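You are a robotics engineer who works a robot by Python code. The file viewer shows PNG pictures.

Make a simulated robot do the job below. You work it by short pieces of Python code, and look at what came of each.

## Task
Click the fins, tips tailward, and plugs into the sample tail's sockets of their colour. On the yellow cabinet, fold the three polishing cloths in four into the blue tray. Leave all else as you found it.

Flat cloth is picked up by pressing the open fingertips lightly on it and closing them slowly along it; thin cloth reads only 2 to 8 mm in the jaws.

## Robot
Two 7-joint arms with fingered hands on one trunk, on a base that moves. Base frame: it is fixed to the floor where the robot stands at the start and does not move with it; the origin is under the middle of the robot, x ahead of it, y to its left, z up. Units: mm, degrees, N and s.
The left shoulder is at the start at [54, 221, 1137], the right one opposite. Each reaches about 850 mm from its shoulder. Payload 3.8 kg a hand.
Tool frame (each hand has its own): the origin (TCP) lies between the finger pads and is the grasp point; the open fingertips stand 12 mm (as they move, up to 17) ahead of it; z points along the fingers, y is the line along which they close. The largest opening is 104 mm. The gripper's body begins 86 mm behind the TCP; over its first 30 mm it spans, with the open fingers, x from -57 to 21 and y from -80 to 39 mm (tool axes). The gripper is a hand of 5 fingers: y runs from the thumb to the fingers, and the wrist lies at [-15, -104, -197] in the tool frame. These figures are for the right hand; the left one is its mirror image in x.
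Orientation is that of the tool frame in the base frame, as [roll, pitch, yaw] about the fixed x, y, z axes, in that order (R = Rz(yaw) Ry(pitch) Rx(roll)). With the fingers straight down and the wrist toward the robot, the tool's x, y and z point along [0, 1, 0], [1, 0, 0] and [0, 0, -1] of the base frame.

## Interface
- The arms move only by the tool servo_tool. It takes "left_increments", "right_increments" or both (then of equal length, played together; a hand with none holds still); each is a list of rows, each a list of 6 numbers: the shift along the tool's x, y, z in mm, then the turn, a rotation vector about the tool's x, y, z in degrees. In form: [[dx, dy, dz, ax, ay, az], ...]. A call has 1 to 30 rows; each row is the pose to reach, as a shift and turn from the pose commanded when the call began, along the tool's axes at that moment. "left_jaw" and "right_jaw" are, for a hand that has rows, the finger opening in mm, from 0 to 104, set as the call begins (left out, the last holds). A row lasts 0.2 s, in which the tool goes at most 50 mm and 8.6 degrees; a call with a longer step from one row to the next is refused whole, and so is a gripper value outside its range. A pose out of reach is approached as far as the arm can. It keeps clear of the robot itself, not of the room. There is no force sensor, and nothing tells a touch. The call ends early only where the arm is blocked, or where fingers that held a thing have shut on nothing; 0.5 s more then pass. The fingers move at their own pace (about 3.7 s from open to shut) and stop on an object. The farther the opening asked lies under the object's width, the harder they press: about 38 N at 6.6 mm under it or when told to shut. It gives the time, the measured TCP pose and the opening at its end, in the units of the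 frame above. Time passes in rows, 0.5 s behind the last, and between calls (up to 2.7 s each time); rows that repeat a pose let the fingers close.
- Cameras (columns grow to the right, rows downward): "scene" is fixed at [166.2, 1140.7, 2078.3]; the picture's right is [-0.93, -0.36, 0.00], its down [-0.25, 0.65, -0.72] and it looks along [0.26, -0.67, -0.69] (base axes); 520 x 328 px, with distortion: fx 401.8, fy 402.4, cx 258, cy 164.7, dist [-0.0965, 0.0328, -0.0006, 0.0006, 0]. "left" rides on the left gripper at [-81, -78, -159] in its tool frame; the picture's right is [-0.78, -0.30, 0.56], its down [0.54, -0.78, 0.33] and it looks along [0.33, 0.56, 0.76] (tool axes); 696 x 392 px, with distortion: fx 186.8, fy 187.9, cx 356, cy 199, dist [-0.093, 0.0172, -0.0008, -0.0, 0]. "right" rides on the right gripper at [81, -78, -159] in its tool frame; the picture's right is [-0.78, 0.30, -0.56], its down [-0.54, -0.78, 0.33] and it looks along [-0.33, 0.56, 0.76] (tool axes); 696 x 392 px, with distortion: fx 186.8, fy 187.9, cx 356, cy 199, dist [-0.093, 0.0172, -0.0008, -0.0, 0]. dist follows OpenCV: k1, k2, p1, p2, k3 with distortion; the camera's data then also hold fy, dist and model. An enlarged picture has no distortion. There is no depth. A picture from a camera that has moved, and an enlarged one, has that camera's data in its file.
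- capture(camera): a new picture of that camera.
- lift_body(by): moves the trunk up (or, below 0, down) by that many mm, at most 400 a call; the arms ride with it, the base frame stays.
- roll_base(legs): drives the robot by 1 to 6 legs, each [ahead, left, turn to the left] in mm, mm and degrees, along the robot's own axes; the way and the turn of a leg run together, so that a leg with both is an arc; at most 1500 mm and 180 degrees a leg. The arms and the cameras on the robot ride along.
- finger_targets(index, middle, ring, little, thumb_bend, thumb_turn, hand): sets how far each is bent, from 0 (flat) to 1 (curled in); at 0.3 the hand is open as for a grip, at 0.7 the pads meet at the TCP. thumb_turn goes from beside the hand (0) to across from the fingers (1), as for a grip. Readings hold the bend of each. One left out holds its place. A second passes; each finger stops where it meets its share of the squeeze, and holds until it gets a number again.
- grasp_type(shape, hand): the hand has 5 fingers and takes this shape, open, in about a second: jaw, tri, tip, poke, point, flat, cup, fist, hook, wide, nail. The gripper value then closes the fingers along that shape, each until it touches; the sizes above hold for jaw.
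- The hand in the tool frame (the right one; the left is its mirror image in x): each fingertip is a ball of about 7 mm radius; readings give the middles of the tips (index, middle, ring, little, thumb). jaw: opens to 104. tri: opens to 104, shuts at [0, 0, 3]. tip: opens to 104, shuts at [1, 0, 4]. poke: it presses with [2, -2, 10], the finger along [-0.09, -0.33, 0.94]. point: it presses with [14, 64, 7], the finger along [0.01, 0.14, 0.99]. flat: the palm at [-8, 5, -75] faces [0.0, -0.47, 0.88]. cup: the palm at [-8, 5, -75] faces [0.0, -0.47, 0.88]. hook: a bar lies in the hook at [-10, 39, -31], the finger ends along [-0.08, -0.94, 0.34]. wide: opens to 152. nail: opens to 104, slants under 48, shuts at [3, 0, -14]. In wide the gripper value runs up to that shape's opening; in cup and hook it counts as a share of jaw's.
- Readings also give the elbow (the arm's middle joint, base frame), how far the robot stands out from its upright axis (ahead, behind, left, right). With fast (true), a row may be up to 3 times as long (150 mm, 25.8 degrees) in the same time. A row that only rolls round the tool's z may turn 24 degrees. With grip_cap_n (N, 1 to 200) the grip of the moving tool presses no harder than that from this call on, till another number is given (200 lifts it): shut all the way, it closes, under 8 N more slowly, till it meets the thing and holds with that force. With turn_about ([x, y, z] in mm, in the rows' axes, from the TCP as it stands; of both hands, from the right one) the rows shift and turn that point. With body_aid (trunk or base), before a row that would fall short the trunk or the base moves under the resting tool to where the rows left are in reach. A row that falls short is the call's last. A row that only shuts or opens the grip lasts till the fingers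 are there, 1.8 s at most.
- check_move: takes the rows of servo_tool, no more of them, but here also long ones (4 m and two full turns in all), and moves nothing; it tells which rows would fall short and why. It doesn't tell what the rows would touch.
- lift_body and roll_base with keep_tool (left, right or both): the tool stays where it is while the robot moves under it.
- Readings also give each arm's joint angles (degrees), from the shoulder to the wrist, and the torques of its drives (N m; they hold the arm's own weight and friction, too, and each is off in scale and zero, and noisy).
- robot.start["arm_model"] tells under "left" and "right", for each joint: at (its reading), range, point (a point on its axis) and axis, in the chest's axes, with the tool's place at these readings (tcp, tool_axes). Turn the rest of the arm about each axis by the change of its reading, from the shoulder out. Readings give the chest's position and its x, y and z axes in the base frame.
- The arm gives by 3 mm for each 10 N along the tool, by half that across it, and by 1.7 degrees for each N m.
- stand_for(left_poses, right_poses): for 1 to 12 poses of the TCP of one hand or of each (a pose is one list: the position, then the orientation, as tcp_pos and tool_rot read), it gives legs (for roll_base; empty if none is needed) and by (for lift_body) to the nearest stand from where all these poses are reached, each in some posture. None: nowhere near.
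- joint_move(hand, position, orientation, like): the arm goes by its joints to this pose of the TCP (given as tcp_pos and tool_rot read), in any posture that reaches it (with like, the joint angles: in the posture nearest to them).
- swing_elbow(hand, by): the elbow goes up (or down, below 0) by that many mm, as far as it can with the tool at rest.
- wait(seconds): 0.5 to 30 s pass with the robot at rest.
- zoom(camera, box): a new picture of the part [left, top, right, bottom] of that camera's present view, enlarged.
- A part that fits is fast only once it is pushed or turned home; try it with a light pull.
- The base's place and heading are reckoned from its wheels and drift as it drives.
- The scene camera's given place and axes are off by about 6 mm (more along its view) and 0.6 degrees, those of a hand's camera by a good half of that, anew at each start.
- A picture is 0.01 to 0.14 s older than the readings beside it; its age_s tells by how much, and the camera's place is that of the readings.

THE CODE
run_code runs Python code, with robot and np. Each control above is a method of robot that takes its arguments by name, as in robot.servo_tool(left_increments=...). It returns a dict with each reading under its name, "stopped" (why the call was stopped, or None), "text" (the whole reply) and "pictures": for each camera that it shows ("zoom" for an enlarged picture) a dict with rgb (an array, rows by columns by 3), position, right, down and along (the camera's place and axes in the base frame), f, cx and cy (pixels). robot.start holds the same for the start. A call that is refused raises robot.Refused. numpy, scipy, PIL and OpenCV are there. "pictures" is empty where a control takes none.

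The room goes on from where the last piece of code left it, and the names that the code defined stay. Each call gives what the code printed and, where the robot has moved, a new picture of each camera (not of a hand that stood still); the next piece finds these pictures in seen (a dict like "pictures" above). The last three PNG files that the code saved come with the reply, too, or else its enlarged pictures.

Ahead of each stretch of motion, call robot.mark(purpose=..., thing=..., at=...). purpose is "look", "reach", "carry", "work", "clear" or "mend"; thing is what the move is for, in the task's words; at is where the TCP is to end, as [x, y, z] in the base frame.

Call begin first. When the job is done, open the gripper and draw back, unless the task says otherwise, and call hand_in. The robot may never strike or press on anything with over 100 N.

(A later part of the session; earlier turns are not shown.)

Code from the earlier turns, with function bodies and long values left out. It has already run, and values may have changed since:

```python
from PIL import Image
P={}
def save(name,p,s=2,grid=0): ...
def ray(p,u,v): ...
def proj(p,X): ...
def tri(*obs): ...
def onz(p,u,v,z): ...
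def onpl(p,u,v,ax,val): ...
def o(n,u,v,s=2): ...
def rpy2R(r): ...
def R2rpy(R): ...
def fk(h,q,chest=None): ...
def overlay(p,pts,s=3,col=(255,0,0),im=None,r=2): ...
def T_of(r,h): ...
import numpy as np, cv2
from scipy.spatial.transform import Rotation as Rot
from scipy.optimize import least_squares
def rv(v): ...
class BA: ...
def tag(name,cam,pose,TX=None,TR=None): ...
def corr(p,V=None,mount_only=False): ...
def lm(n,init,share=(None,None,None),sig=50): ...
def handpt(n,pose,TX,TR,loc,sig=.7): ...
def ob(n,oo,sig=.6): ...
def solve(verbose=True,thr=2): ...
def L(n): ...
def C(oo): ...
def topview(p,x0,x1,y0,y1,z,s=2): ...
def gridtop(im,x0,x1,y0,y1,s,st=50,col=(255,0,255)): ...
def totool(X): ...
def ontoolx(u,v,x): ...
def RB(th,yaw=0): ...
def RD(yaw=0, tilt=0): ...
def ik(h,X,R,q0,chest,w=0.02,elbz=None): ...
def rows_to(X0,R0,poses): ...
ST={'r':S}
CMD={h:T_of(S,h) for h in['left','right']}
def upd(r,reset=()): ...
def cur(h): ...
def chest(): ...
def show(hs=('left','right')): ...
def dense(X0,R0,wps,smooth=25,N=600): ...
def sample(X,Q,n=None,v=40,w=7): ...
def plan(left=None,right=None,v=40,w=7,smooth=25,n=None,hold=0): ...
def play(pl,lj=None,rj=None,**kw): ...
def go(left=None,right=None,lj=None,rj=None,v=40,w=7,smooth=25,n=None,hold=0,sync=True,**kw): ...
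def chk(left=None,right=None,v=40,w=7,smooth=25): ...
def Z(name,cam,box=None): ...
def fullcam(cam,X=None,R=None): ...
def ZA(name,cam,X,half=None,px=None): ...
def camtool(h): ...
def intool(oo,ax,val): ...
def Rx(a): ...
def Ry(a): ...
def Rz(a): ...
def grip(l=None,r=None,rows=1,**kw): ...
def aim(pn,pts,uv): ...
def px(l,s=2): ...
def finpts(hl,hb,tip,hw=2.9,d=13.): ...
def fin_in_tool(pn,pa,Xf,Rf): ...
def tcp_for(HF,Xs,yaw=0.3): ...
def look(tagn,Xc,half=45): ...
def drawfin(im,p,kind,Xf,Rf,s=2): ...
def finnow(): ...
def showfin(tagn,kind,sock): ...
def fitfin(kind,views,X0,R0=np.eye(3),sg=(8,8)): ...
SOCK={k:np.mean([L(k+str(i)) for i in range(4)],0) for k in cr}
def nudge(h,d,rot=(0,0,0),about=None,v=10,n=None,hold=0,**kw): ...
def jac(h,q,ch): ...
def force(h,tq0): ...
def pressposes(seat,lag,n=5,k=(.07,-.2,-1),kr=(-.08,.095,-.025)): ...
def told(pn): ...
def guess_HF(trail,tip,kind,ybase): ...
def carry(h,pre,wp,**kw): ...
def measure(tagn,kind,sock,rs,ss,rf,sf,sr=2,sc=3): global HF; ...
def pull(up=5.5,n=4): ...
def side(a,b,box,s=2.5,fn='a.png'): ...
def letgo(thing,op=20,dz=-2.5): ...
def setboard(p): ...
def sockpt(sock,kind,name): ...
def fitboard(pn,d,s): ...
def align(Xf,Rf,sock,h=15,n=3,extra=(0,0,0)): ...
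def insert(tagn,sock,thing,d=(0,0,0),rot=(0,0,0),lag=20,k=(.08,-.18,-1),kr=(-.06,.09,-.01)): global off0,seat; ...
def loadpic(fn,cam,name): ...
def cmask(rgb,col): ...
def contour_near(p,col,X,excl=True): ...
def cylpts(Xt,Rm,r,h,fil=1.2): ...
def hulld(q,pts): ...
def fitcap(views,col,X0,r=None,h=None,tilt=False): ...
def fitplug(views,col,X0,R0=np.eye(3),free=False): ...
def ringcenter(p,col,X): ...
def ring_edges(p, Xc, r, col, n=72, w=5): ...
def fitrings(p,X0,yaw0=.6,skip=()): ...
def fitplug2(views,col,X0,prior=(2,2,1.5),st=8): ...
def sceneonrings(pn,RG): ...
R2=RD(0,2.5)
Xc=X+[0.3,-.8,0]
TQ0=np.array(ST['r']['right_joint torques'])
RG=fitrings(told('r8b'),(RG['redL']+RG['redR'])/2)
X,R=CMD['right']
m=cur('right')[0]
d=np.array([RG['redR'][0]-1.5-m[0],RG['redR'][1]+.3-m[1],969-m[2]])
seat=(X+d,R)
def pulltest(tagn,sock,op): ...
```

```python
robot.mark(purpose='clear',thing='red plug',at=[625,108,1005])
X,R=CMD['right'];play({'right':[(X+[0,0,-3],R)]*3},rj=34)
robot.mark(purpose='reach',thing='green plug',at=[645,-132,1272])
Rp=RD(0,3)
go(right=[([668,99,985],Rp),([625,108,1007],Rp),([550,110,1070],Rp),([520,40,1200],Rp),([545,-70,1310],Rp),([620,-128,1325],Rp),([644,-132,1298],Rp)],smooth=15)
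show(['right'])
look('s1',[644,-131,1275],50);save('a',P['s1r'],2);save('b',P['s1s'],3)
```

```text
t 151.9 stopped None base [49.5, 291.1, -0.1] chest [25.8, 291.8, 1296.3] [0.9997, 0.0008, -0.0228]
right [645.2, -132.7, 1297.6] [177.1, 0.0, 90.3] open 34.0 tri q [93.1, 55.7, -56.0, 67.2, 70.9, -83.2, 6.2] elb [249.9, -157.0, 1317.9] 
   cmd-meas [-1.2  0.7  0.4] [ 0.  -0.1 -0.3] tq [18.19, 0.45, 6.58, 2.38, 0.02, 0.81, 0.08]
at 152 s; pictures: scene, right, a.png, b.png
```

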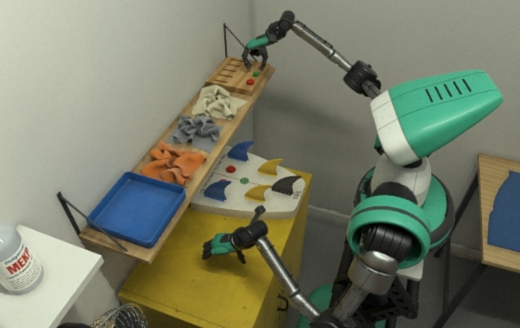

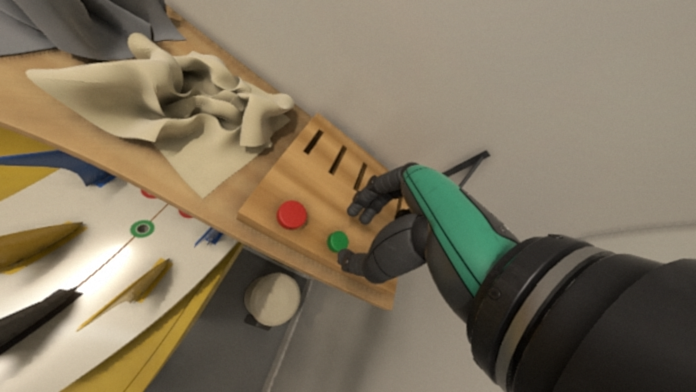

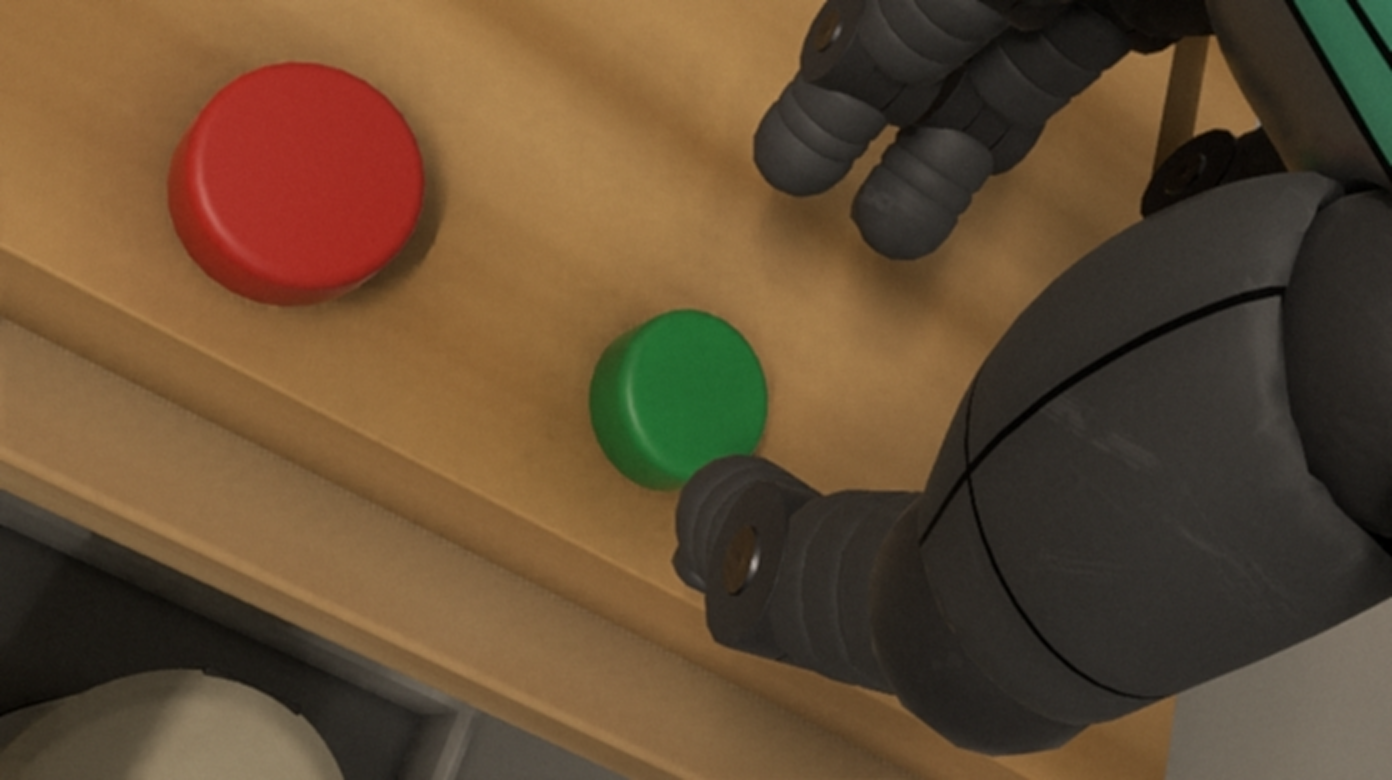

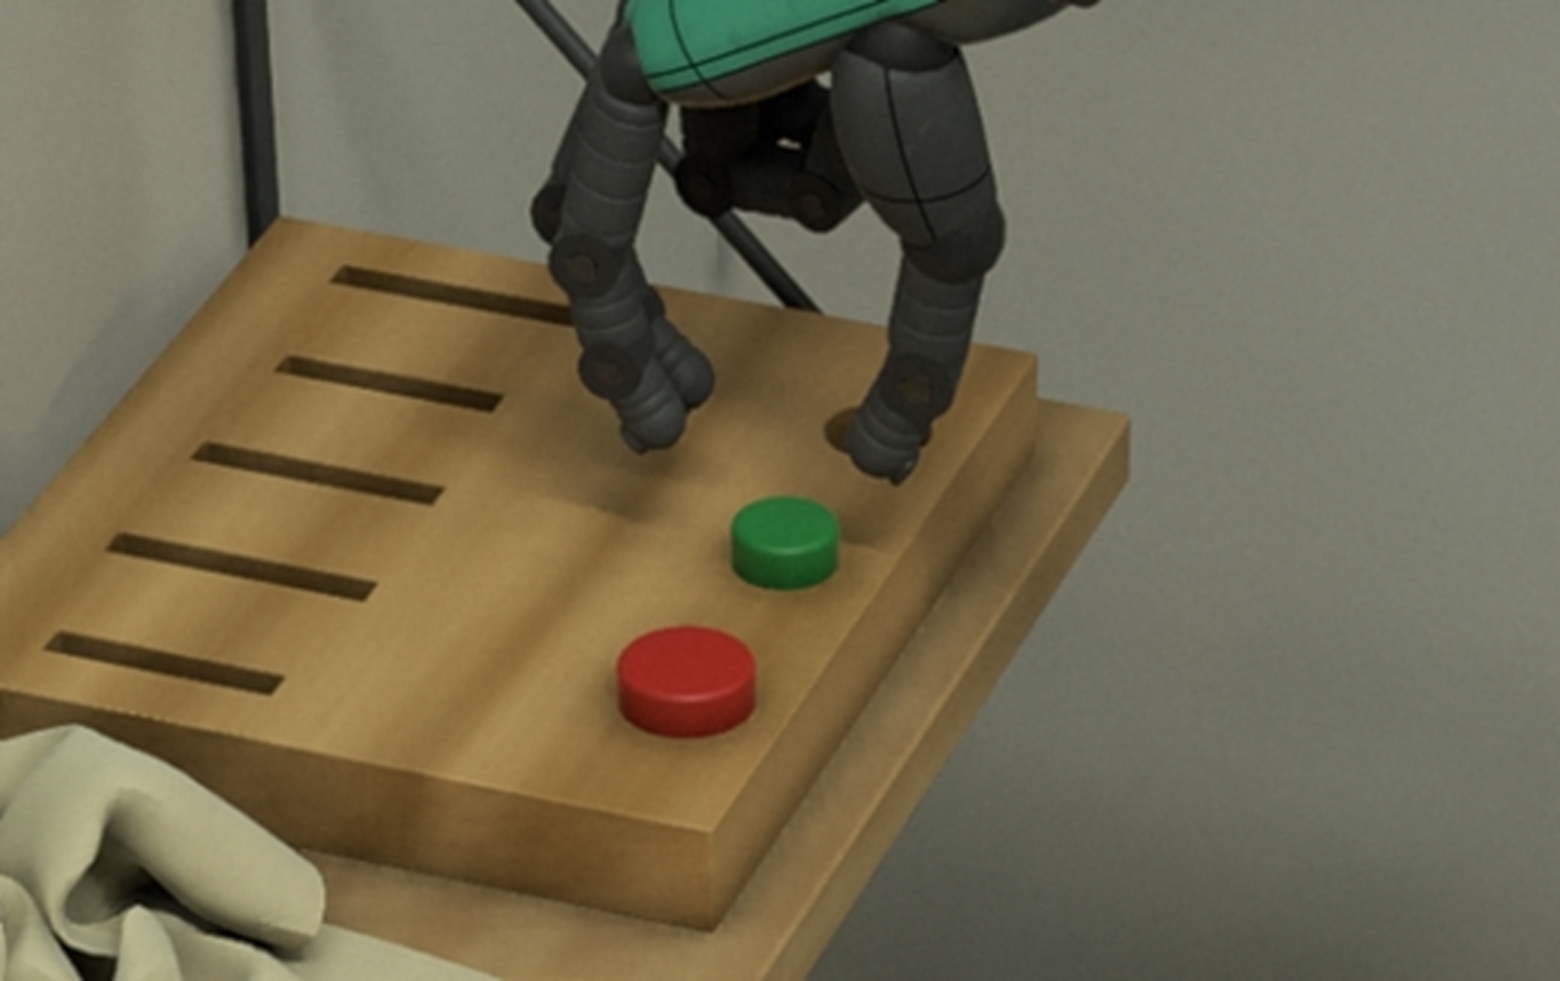

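```python
X,R=cur('right');pr=told('s1r')
tips_t=np.array([[9,24.2,3.9],[-9,24.2,3.9],[0,-24.7,2.7]]);print(proj(pr,tips_t@R.T+X)*2+.5)
ps2=aim('s1s',tips_t@R.T+X,px([(654,419),(684,377),(878,446)],3));print(ps2[1:])
cg_=fitcap([pr,ps2[0]],'green',[644,-131,1268],h=10.2);cr_=fitcap([pr,ps2[0]],'red',[644,-72,1268],h=10.2)
assert abs(cg_[2]-1270)<3
G=np.array([cg_[0]-1.2,cg_[1],(cg_[2]+cr_[2])/2+1.2]);print(G)
go(right=[(G+[0,0,10],Rp),(G,Rp)],n=4,smooth=0);print(cur('right')[0]-G)
grip(r=0,grip_cap_n=10);show(['right']);print(ST['r']['right_fingertips'])
robot.mark(purpose='carry',thing='green plug',at=[596,136,960])
X,R=CMD['right'];play({'right':[(X+[0,0,z],R) for z in(5,14,24,30)]})
look('s3',G+[0,0,20],30);save('b',P['s3r'],2);Image.fromarray(cv2.resize(P['s3s']['rgb'][90:230,170:350],None,fx=7,fy=7,interpolation=cv2.INTER_CUBIC)).save('c.png')
```

```text
[[798.27 147.62]
 [901.28 214.57]
 [736.45 526.15]]
(array([ 0.03,  0.02, -0.01, -0.05, -0.06,  0.18]), np.float64(1.0634412032453326))
green cap [ 643.98 -133.27 1269.69   11.55   10.      0.      0.  ] med res 0.54
red cap [ 644.25  -73.6  1269.42   14.67   10.      0.      0.  ] med res 0.37
[ 642.78 -133.27 1270.76]
[ 0.12  0.17 -0.16]
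t 158.2 stopped None base [49.5, 291.1, -0.1] chest [25.9, 291.8, 1296.3] [0.9997, 0.0009, -0.0228]
right [642.5, -132.7, 1270.9] [177.1, 0.0, 90.2] open 16.3 tri q [88.8, 58.6, -55.6, 71.6, 71.4, -80.4, 8.0] elb [240.1, -166.1, 1305.2] 
   cmd-meas [ 0.3 -0.6 -0.1] [ 0.  -0.1 -0.2] tq [17.69, 0.82, 6.69, 2.06, 0.11, 0.65, -0.02]
[[9.4, 12.0, 3.8], [-10.3, 13.1, 3.1], [-25.1, -3.3, -65.3], [-36.9, -4.7, -70.0], [-1.5, -21.5, 3.1]]
at 160 s; pictures: scene, right, b.png, c.png
```

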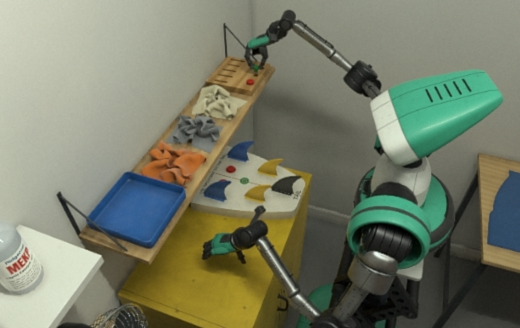

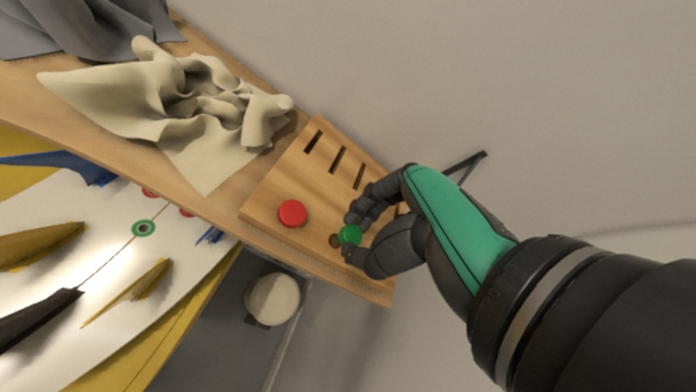

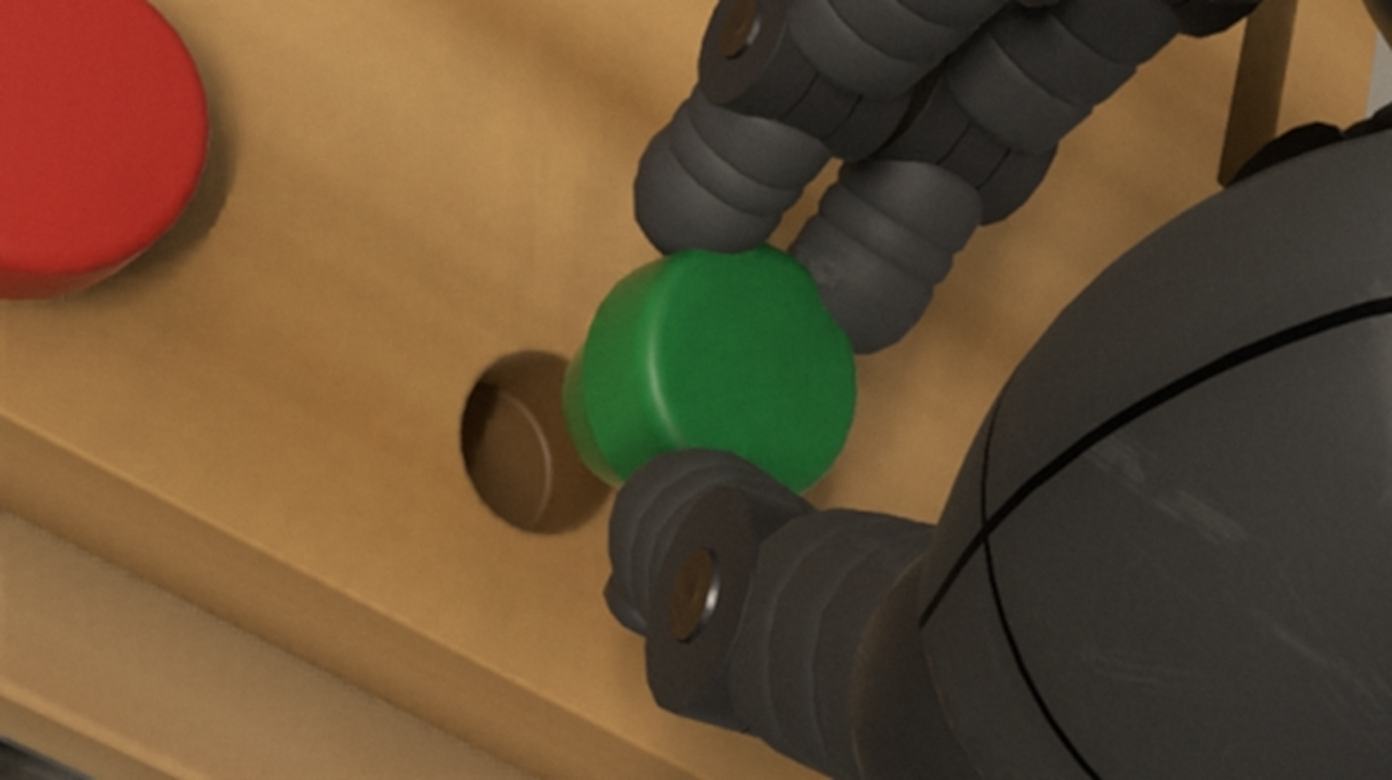

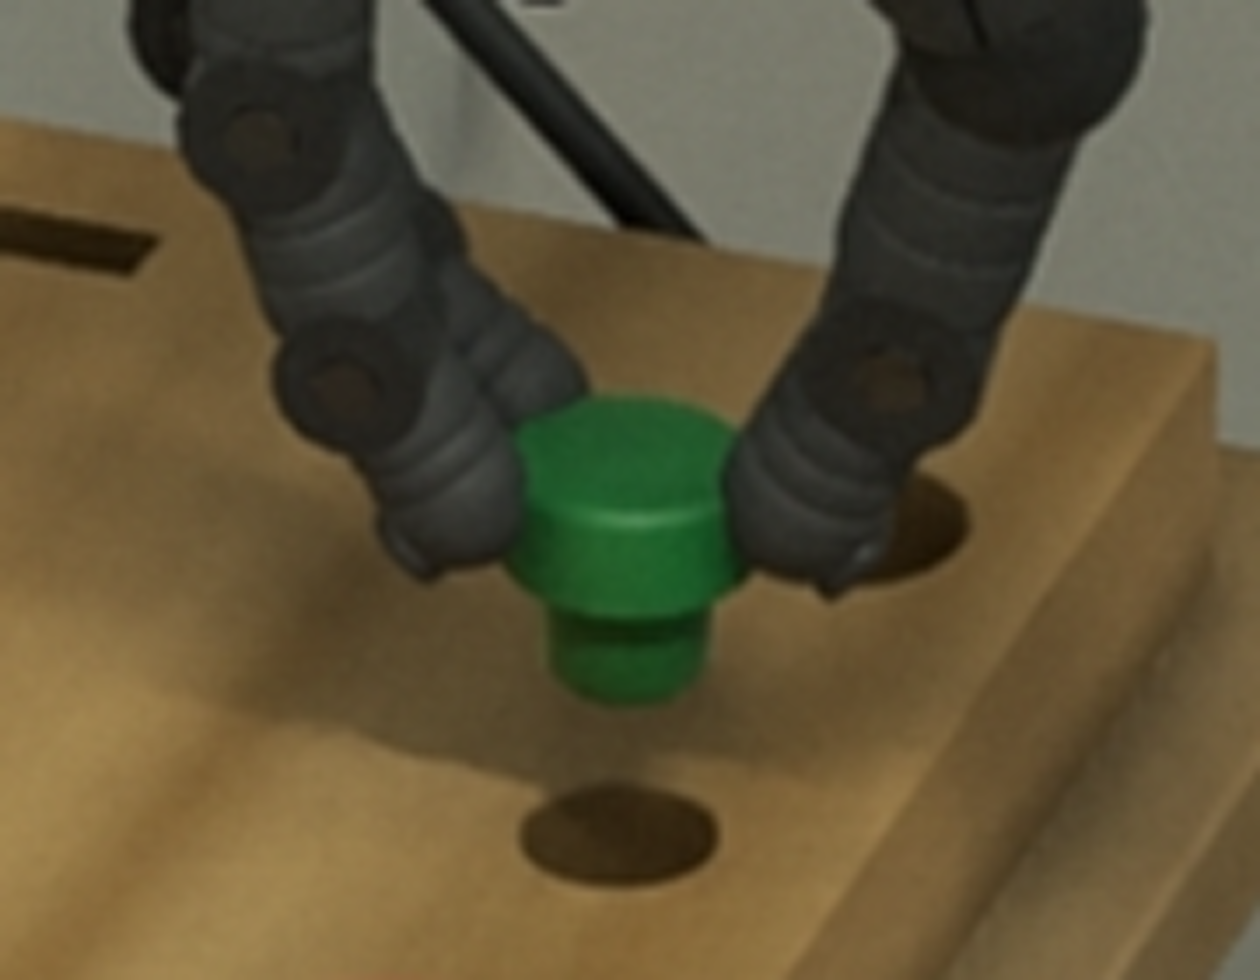

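```python
X,R=cur('right');pr=told('s3r');hole=onz(pr,*px((538,442)),1258.7);print(hole)
ps3=aim('s3s',[hole],px([(619,835)],7)+[170,90]);print(ps3[1:])
Xp,Rpl=fitplug2([(pr,px([(660,258),(625,280),(597,315),(582,350),(785,252),(855,360),(856,400),(845,450),(810,488)]),px([(566,385),(566,415),(580,455),(605,480)]),.8),
 (ps3[0],px([(515,430),(590,398),(640,395),(700,408),(738,432),(505,565),(545,600),(715,600),(748,575)],7)+[170,90],px([(546,640),(552,675),(585,700),(625,707),(670,698),(705,665),(712,625)],7)+[170,90],.4)],'green',X+[-1,0,-1],(3,3,3))
HP=(R.T@(Xp-X),R.T@Rpl);print(HP[0])
Rt=HP[1].T;T_=RG['green']+[0,0,28.5]-Rt@HP[0];print(T_,R2rpy(Rt))
assert Rot.from_matrix(Rt@Rp.T).magnitude()<.12
go(right=[([600,-120,1315],R),([540,-60,1310],R),([525,100,1200],Rt),([565,134,1070],Rt),(T_+[-3,0,25],Rt),(T_,Rt)],smooth=15)
show(['right'])
Z('t1b','right',[235,130,385,300]);RG=fitrings(told('t1b'),(RG['redL']+RG['redR'])/2);print(RG)
look('t1',RG['green']+[0,0,12],30);save('a',P['t1r'],2);Image.fromarray(cv2.resize(P['t1s']['rgb'][90:230,170:350],None,fx=7,fy=7,interpolation=cv2.INTER_CUBIC)).save('b.png')
```

```text
[ 644.3 -133.4 1258.7]
(array([ 0.03, -0.01, -0.  ,  0.05, -0.03,  0.08]), np.float64(0.014532950055212268))
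plug [ 643.07 -133.73 1298.29   -0.27   -1.55   -0.15    0.32] stem end [ 643.67 -133.83 1276.3 ] res [ 1.2 -0.3 -0.2  2.1  0.7 -0.2 -0.5  1.8  0.2  0.3 -1.  -0.7 -0.2 -0.4 -0.9 -0.6 -0.8 -1.  -1.1 -0.7 -0.3  0.   0.3 -0.5  0.1  0.2 -0.3  0.5  2.8] sd [0.2 0.2 0.2 0.9 0.8 0.1 0.1]
[-0.43  0.35  2.43]
[595.37 136.   977.51] [178.65  -0.28  90.2 ]
t 164.0 stopped None base [49.5, 291.1, -0.1] chest [26.1, 291.7, 1294.3] [0.9997, 0.0009, -0.0237]
right [597.5, 137.3, 978.8] [178.5, -0.4, 89.9] open 14.6 tri q [65.6, 46.8, -77.9, 100.9, 38.5, -64.7, 61.8] elb [268.0, -122.0, 1202.9] 
   cmd-meas [-2.1 -1.3 -1.3] [-0.1  0.1  0.3] tq [18.78, 1.32, 8.71, 2.12, -0.29, 0.46, -0.01]
rings [671.63 134.24 948.02   0.33  -0.6    0.37  20.7   17.99] {'redL': 65, 'redR': 9, 'green': 35} 0.3
{'redL': array([671.36, 174.38, 948.25]), 'redR': array([671.89,  94.09, 947.79]), 'green': array([597.03, 133.75, 947.24])}
at 164 s; pictures: scene, right, a.png, b.png
```

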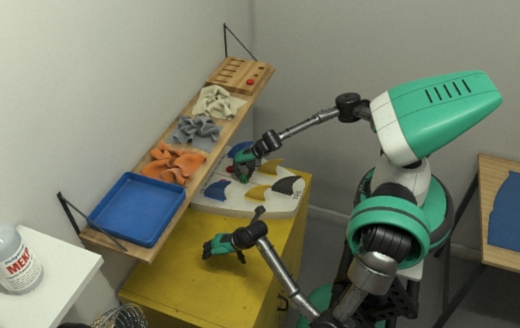

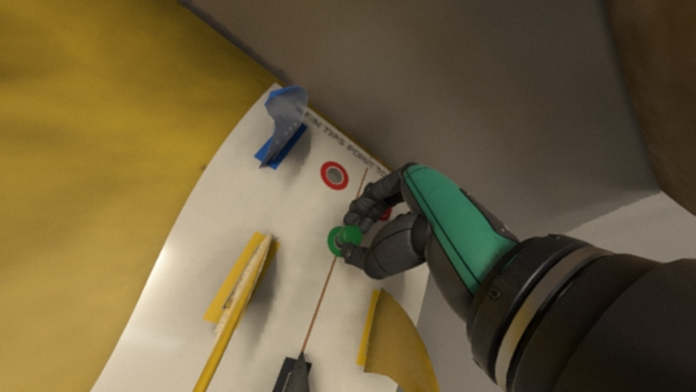

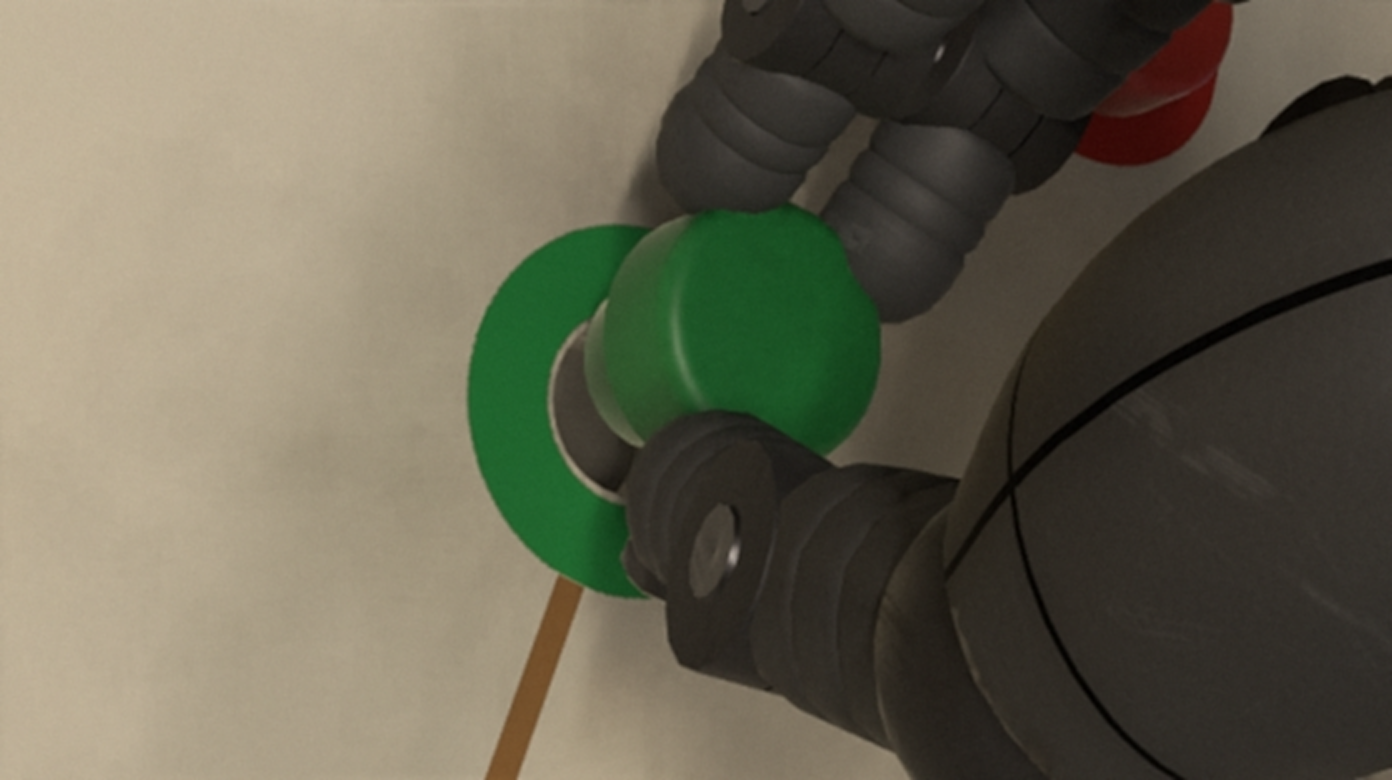

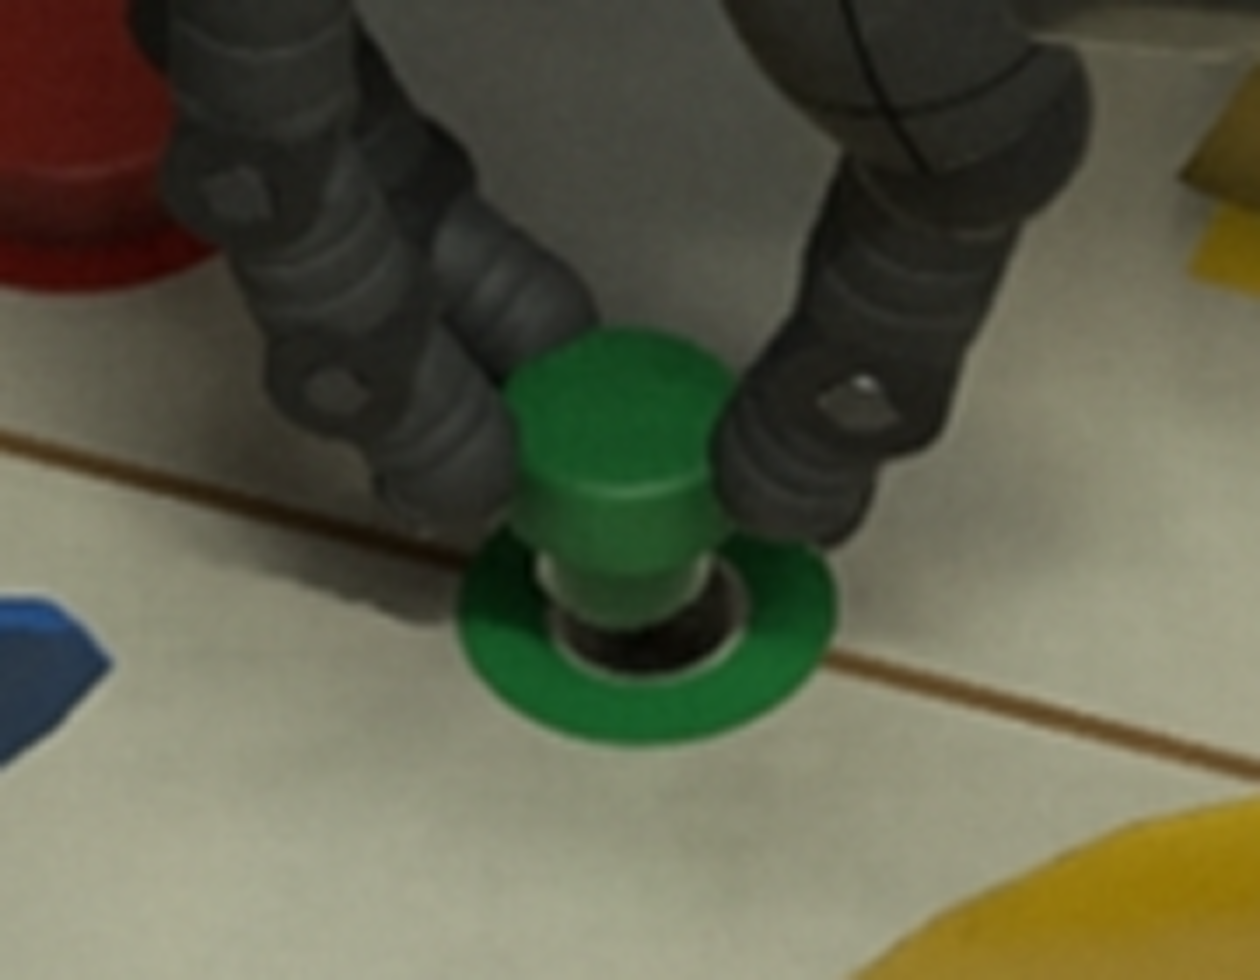

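```python
def ringat(p,Xc,col):
    r=20.75 if col=='red' else 17.95;Xc=np.array(Xc,float)
    for it in range(2):
        e=ring_edges(p,Xc,r,col,n=120,w=5 if it==0 else 3);H=np.array([onz(p,*u,Xc[2]) for u in e])[:,:2]
        s=least_squares(lambda x:np.linalg.norm(H-x,axis=1)-r,Xc[:2],loss='cauchy',f_scale=.25);Xc[:2]=s.x
    print('ring',Xc,len(e),np.median(np.abs(s.fun)).round(2));return Xc
X,R=cur('right');pr=told('t1r');c1=ringat(pr,RG['green'],'green');ps=corr('t1s');c2=ringat(ps,SOCK['green']+[0,-4,0],'green');ps=dict(ps);ps['position']=ps['position']+c1-c2
print('by HP',X+R@HP[0],'end',X+R@(HP[0]-22*HP[1][:,2]))
Xp,Rpl=fitplug2([(pr,px([(685,215),(650,232),(622,262),(608,300),(805,208),(879,330),(880,365),(868,412),(833,452)]),px([(597,315),(585,345),(587,380),(603,418),(632,444)]),.8),
 (ps,px([(505,385),(560,343),(620,326),(680,340),(735,380),(512,520),(545,553),(700,552),(728,530)],7)+[170,90],px([(540,580),(570,615),(620,630),(670,615),(705,570)],7)+[170,90],.5)],'green',X+R@HP[0],(.7,.7,.6),2)
d=c1-(Xp-22*Rpl[:,2]);print('to go',d)
```

```text
ring [596.95 133.8  947.24] 60 0.05
ring [595.74 135.52 947.4 ] 22 0.05
by HP [597.91 136.89 976.38] end [597.97 136.93 954.38]
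plug [597.54 136.5  976.26   0.51  -1.16   0.06   0.34] stem end [597.99 136.7  954.27] res [ 0.3  0.6  0.9 -0.1  0.  -1.4 -0.3  1.8  1.7  0.2 -0.2 -1.4 -0.7  0.9 -0.4 -1.6 -0.3 -1.3 -0.5 -1.6 -0.7 -0.5 -0.5  1.3  0.2  0.4 -0.6  0.7] sd [0.2 0.3 0.4 1.  0.9 0.2 0.1]
to go [-1.04 -2.89 -7.03]
at 164 s; pictures: none, as the robot has not moved
```

```python
robot.mark(purpose='work',thing='green plug',at=[596,134,960])
X,R=CMD['right'];m0=cur('right')[0];X=X+[d[0],d[1],0]
play({'right':[(X+[0,0,z],R) for z in(-2,-4.5)]});print('err',cur('right')[0]-m0-[d[0],d[1],-4.5]);TQ0=np.array(ST['r']['right_joint torques'])
e=cur('right')[0]-m0-[d[0],d[1],-4.5];X=X-[e[0],e[1],0]
play({'right':[(X+[0,0,z],R) for z in(-5.5,-8,-11)]});print(cur('right')[0]-m0,force('right',TQ0))
look('t2',RG['green']+[0,0,12],30);save('a',P['t2r'],2);Image.fromarray(cv2.resize(P['t2s']['rgb'][90:230,170:350],None,fx=6,fy=6,interpolation=cv2.INTER_CUBIC)).save('b.png')
```

```text
err [ 0.14 -0.31 -0.1 ]
[ -1.7  -2.9 -11.6] [ 1.64  0.61 -0.6  -0.13  0.26 -0.04]
at 166 s; pictures: scene, right, a.png, b.png
```

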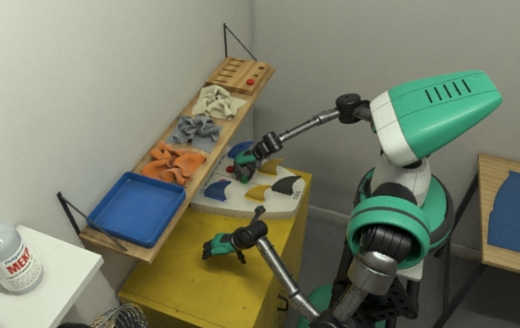

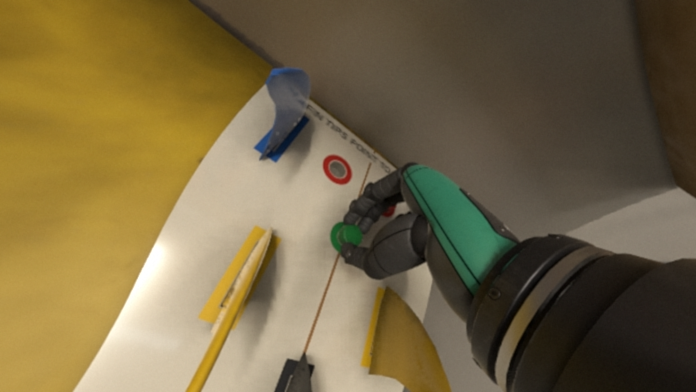

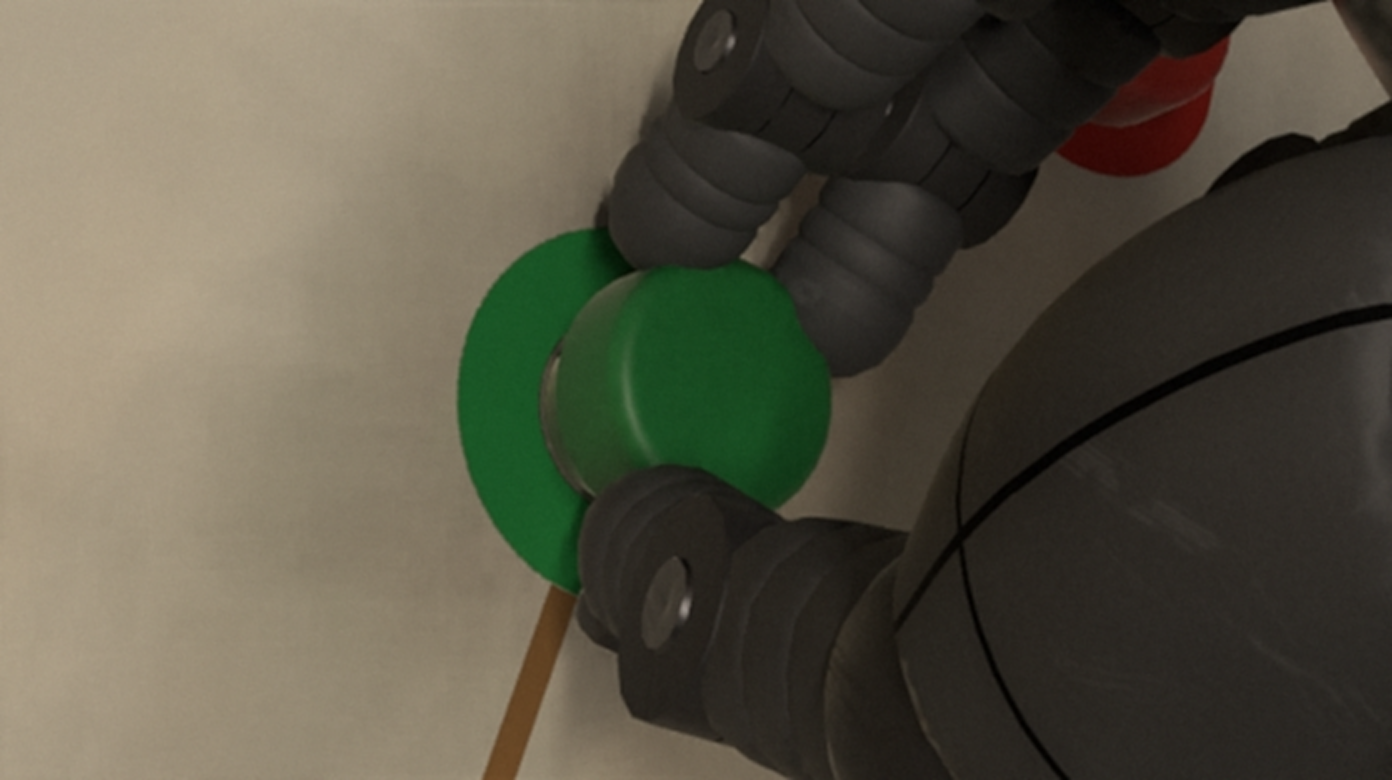

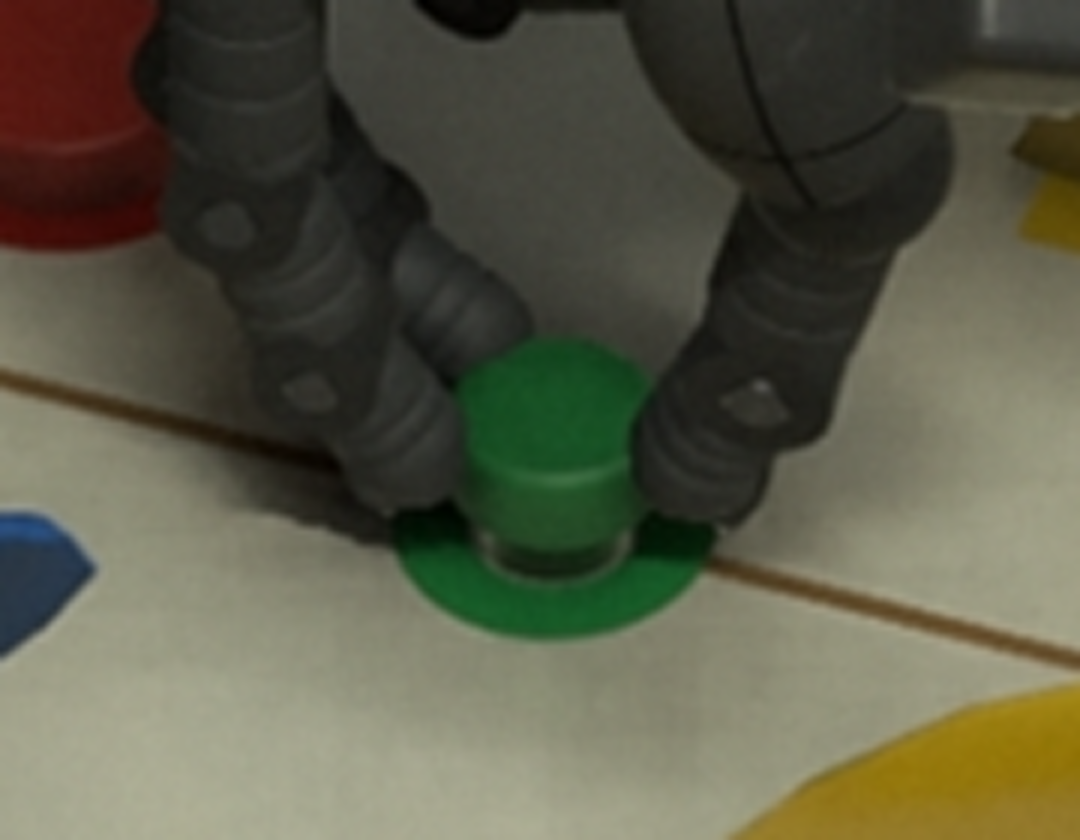

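```python
def presstop(tagn,c,op):
    global seat,TQ0
    X,R=CMD['right'];m=cur('right')[0];off=X-m
    play({'right':[(X+[0,0,z],R) for z in(-3.5,-6.5)]});print('seated',cur('right')[0],force('right',TQ0))
    X=CMD['right'][0]
    play({'right':[(X,R)]*2+[(X+[0,0,z],R) for z in(3,10,14)]},rj=op)
    grip(r=0,grip_cap_n=20);TQ0=np.array(ST['r']['right_joint torques']);print(ST['r']['right_fingertips'],cur('right')[0])
    off=CMD['right'][0]-cur('right')[0];seat=(np.array([c[0]-2.3,c[1],c[2]+21.6])+off,R)
    play({'right':[(seat[0]+[0,0,2],R),seat]+pressposes(seat,22,5,(-.08,-.17,-1),(-.03,.03,0))});print('pressed',cur('right')[0],force('right',TQ0),ST['r']['right_fingertips'])
    look(tagn,c+[0,0,12],30);save('b',P[tagn+'r'],2)
RG['green']=c1.copy()
presstop('t3',c1,26)
```

```text
seated [596.5 134.5 961.8] [ 0.1   0.05  0.66 -0.02 -0.   -0.06]
[[8.9, 1.5, 3.1], [-8.1, 1.5, 2.9], [-24.9, -7.0, -57.0], [-35.5, -8.1, -63.0], [0.7, -3.8, 2.6]] [596.  134.7 975.8]
pressed [594.9 136.6 968.3] [-1.96  1.31 41.18  0.04  1.2  -0.14] [[3.7, 2.8, 4.0], [-9.0, 1.2, 2.1], [-24.7, -4.8, -64.8], [-36.4, -5.1, -69.5], [-1.1, -4.2, 2.3]]
at 172 s; pictures: scene, right, left, b.png
```

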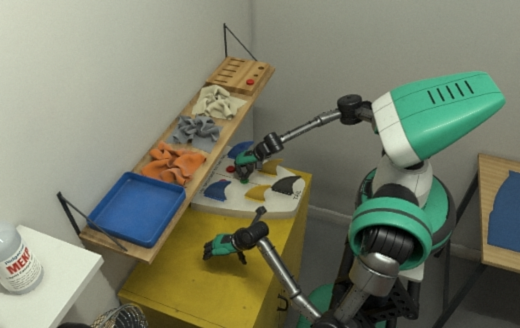

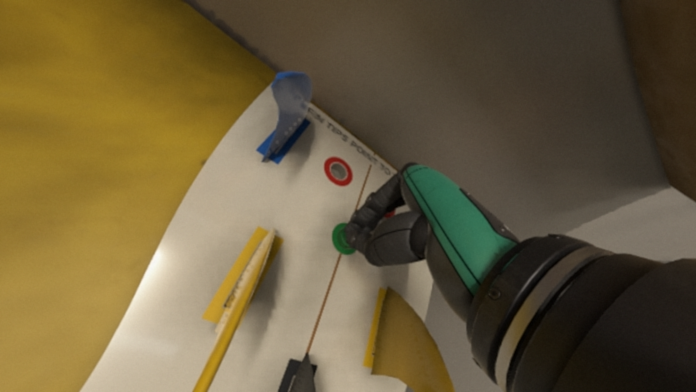

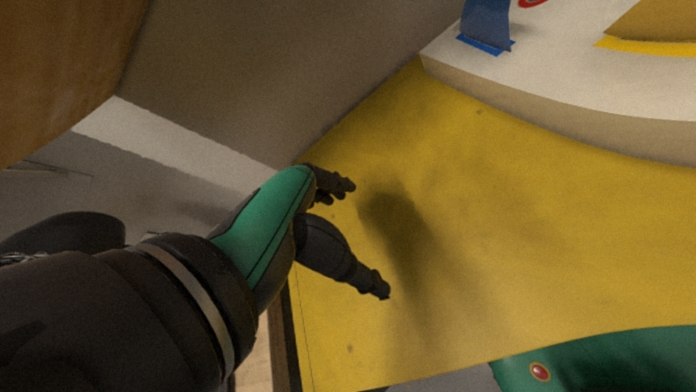

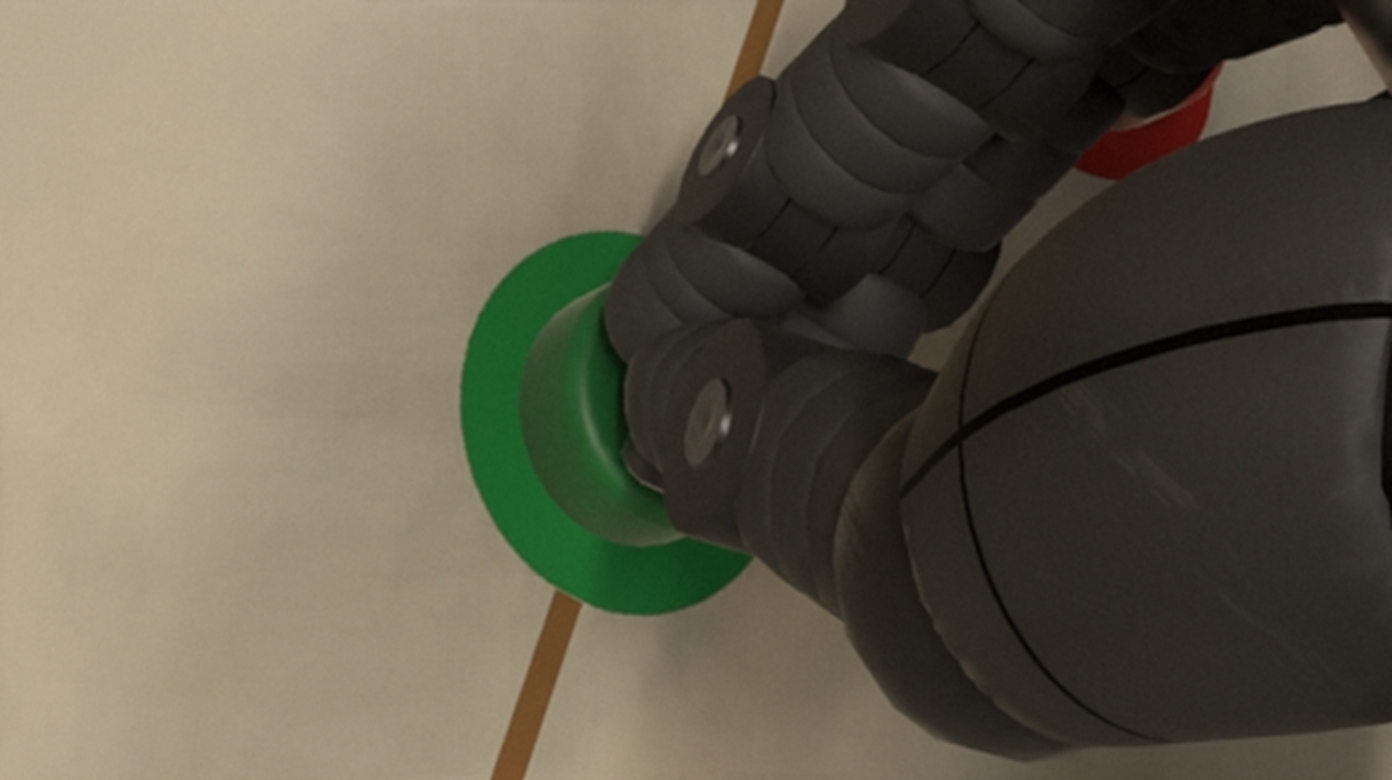

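```python
seat=(seat[0]+[1,0,0],seat[1])
pulltest('t4','green',29)
```

```text
at rim [596.3 134.2 960.9] [-1.09 -0.68  1.36  0.06  0.03  0.07]
11.2
moved [ 0.6 -0.2  5.4] F [-0.54 -2.17  5.57  0.09  0.01  0.06]
at 179 s; pictures: scene, right, left, a.png
```

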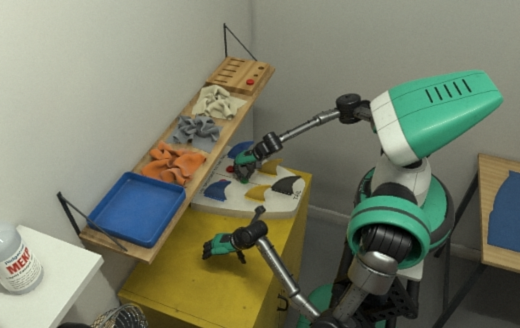

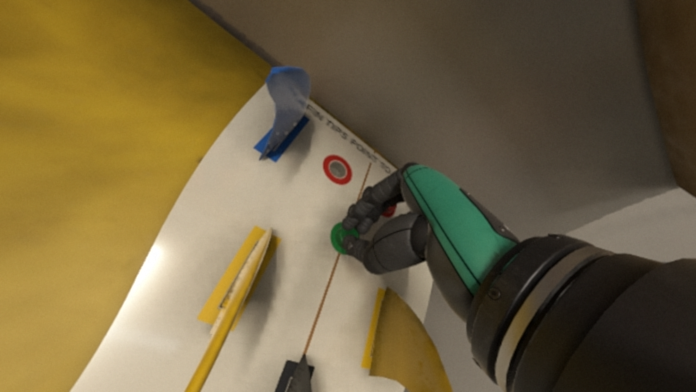

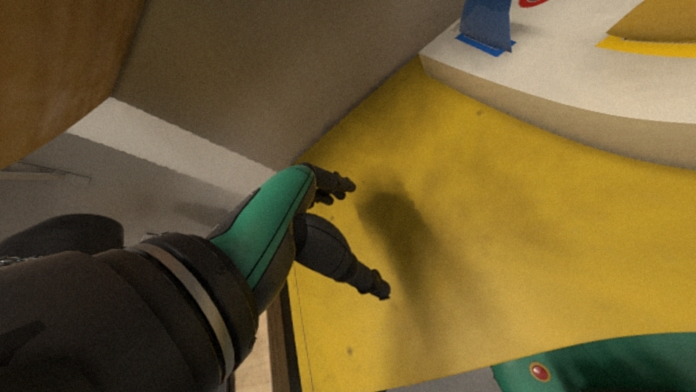

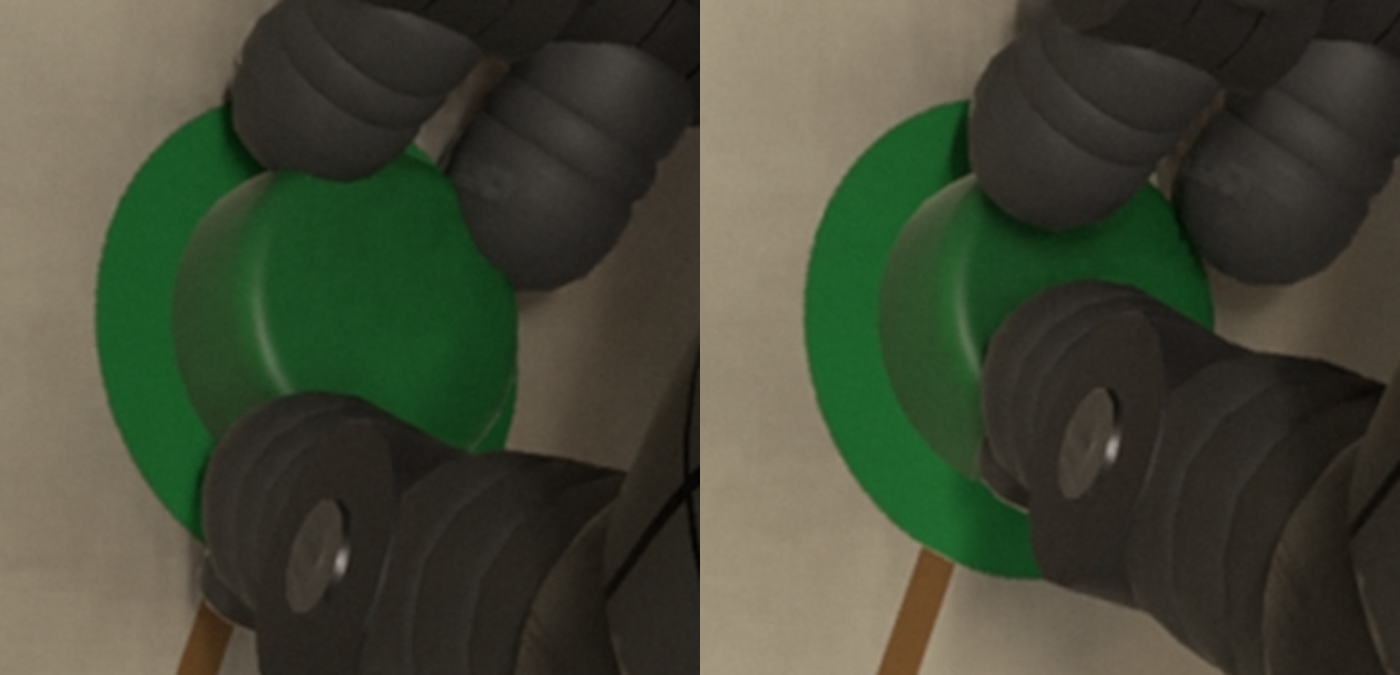

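```python
robot.mark(purpose='clear',thing='green plug',at=[565,134,1070])
X,R=CMD['right'];play({'right':[(X+[0,0,z],R) for z in(0,2,8)]},rj=37)
robot.mark(purpose='reach',thing='red plug',at=[643,-74,1271])
Rp=RD(0,2.5)
go(right=[([592,135,1005],Rp),([560,130,1075],Rp),([525,70,1200],Rp),([545,-20,1310],Rp),([620,-70,1325],Rp),([643,-73.6,1293],Rp)],smooth=15)
show(['right'])
look('u1',[644,-73,1272],40);save('a',P['u1r'],2)
X,R=cur('right');pr=told('u1r');im=overlay(pr,cylpts(cr_[:3],np.eye(3),14.6,10.2),2,(0,255,255),r=1);Image.fromarray(im).save('a.png')
```

```text
t 184.6 stopped None base [49.5, 291.1, -0.1] chest [26.1, 291.6, 1295.7] [0.9997, 0.0009, -0.0232]
right [642.3, -74.6, 1293.2] [177.8, -0.1, 89.9] open 37.7 tri q [91.9, 54.1, -56.5, 75.4, 69.1, -85.2, 15.8] elb [257.0, -151.1, 1313.0] 
   cmd-meas [ 0.7  1.  -0.2] [-0.1 -0.3  0.1] tq [19.67, -0.09, 7.15, 2.05, -0.09, 0.67, 0.08]
at 185 s; pictures: scene, right, a.png
```

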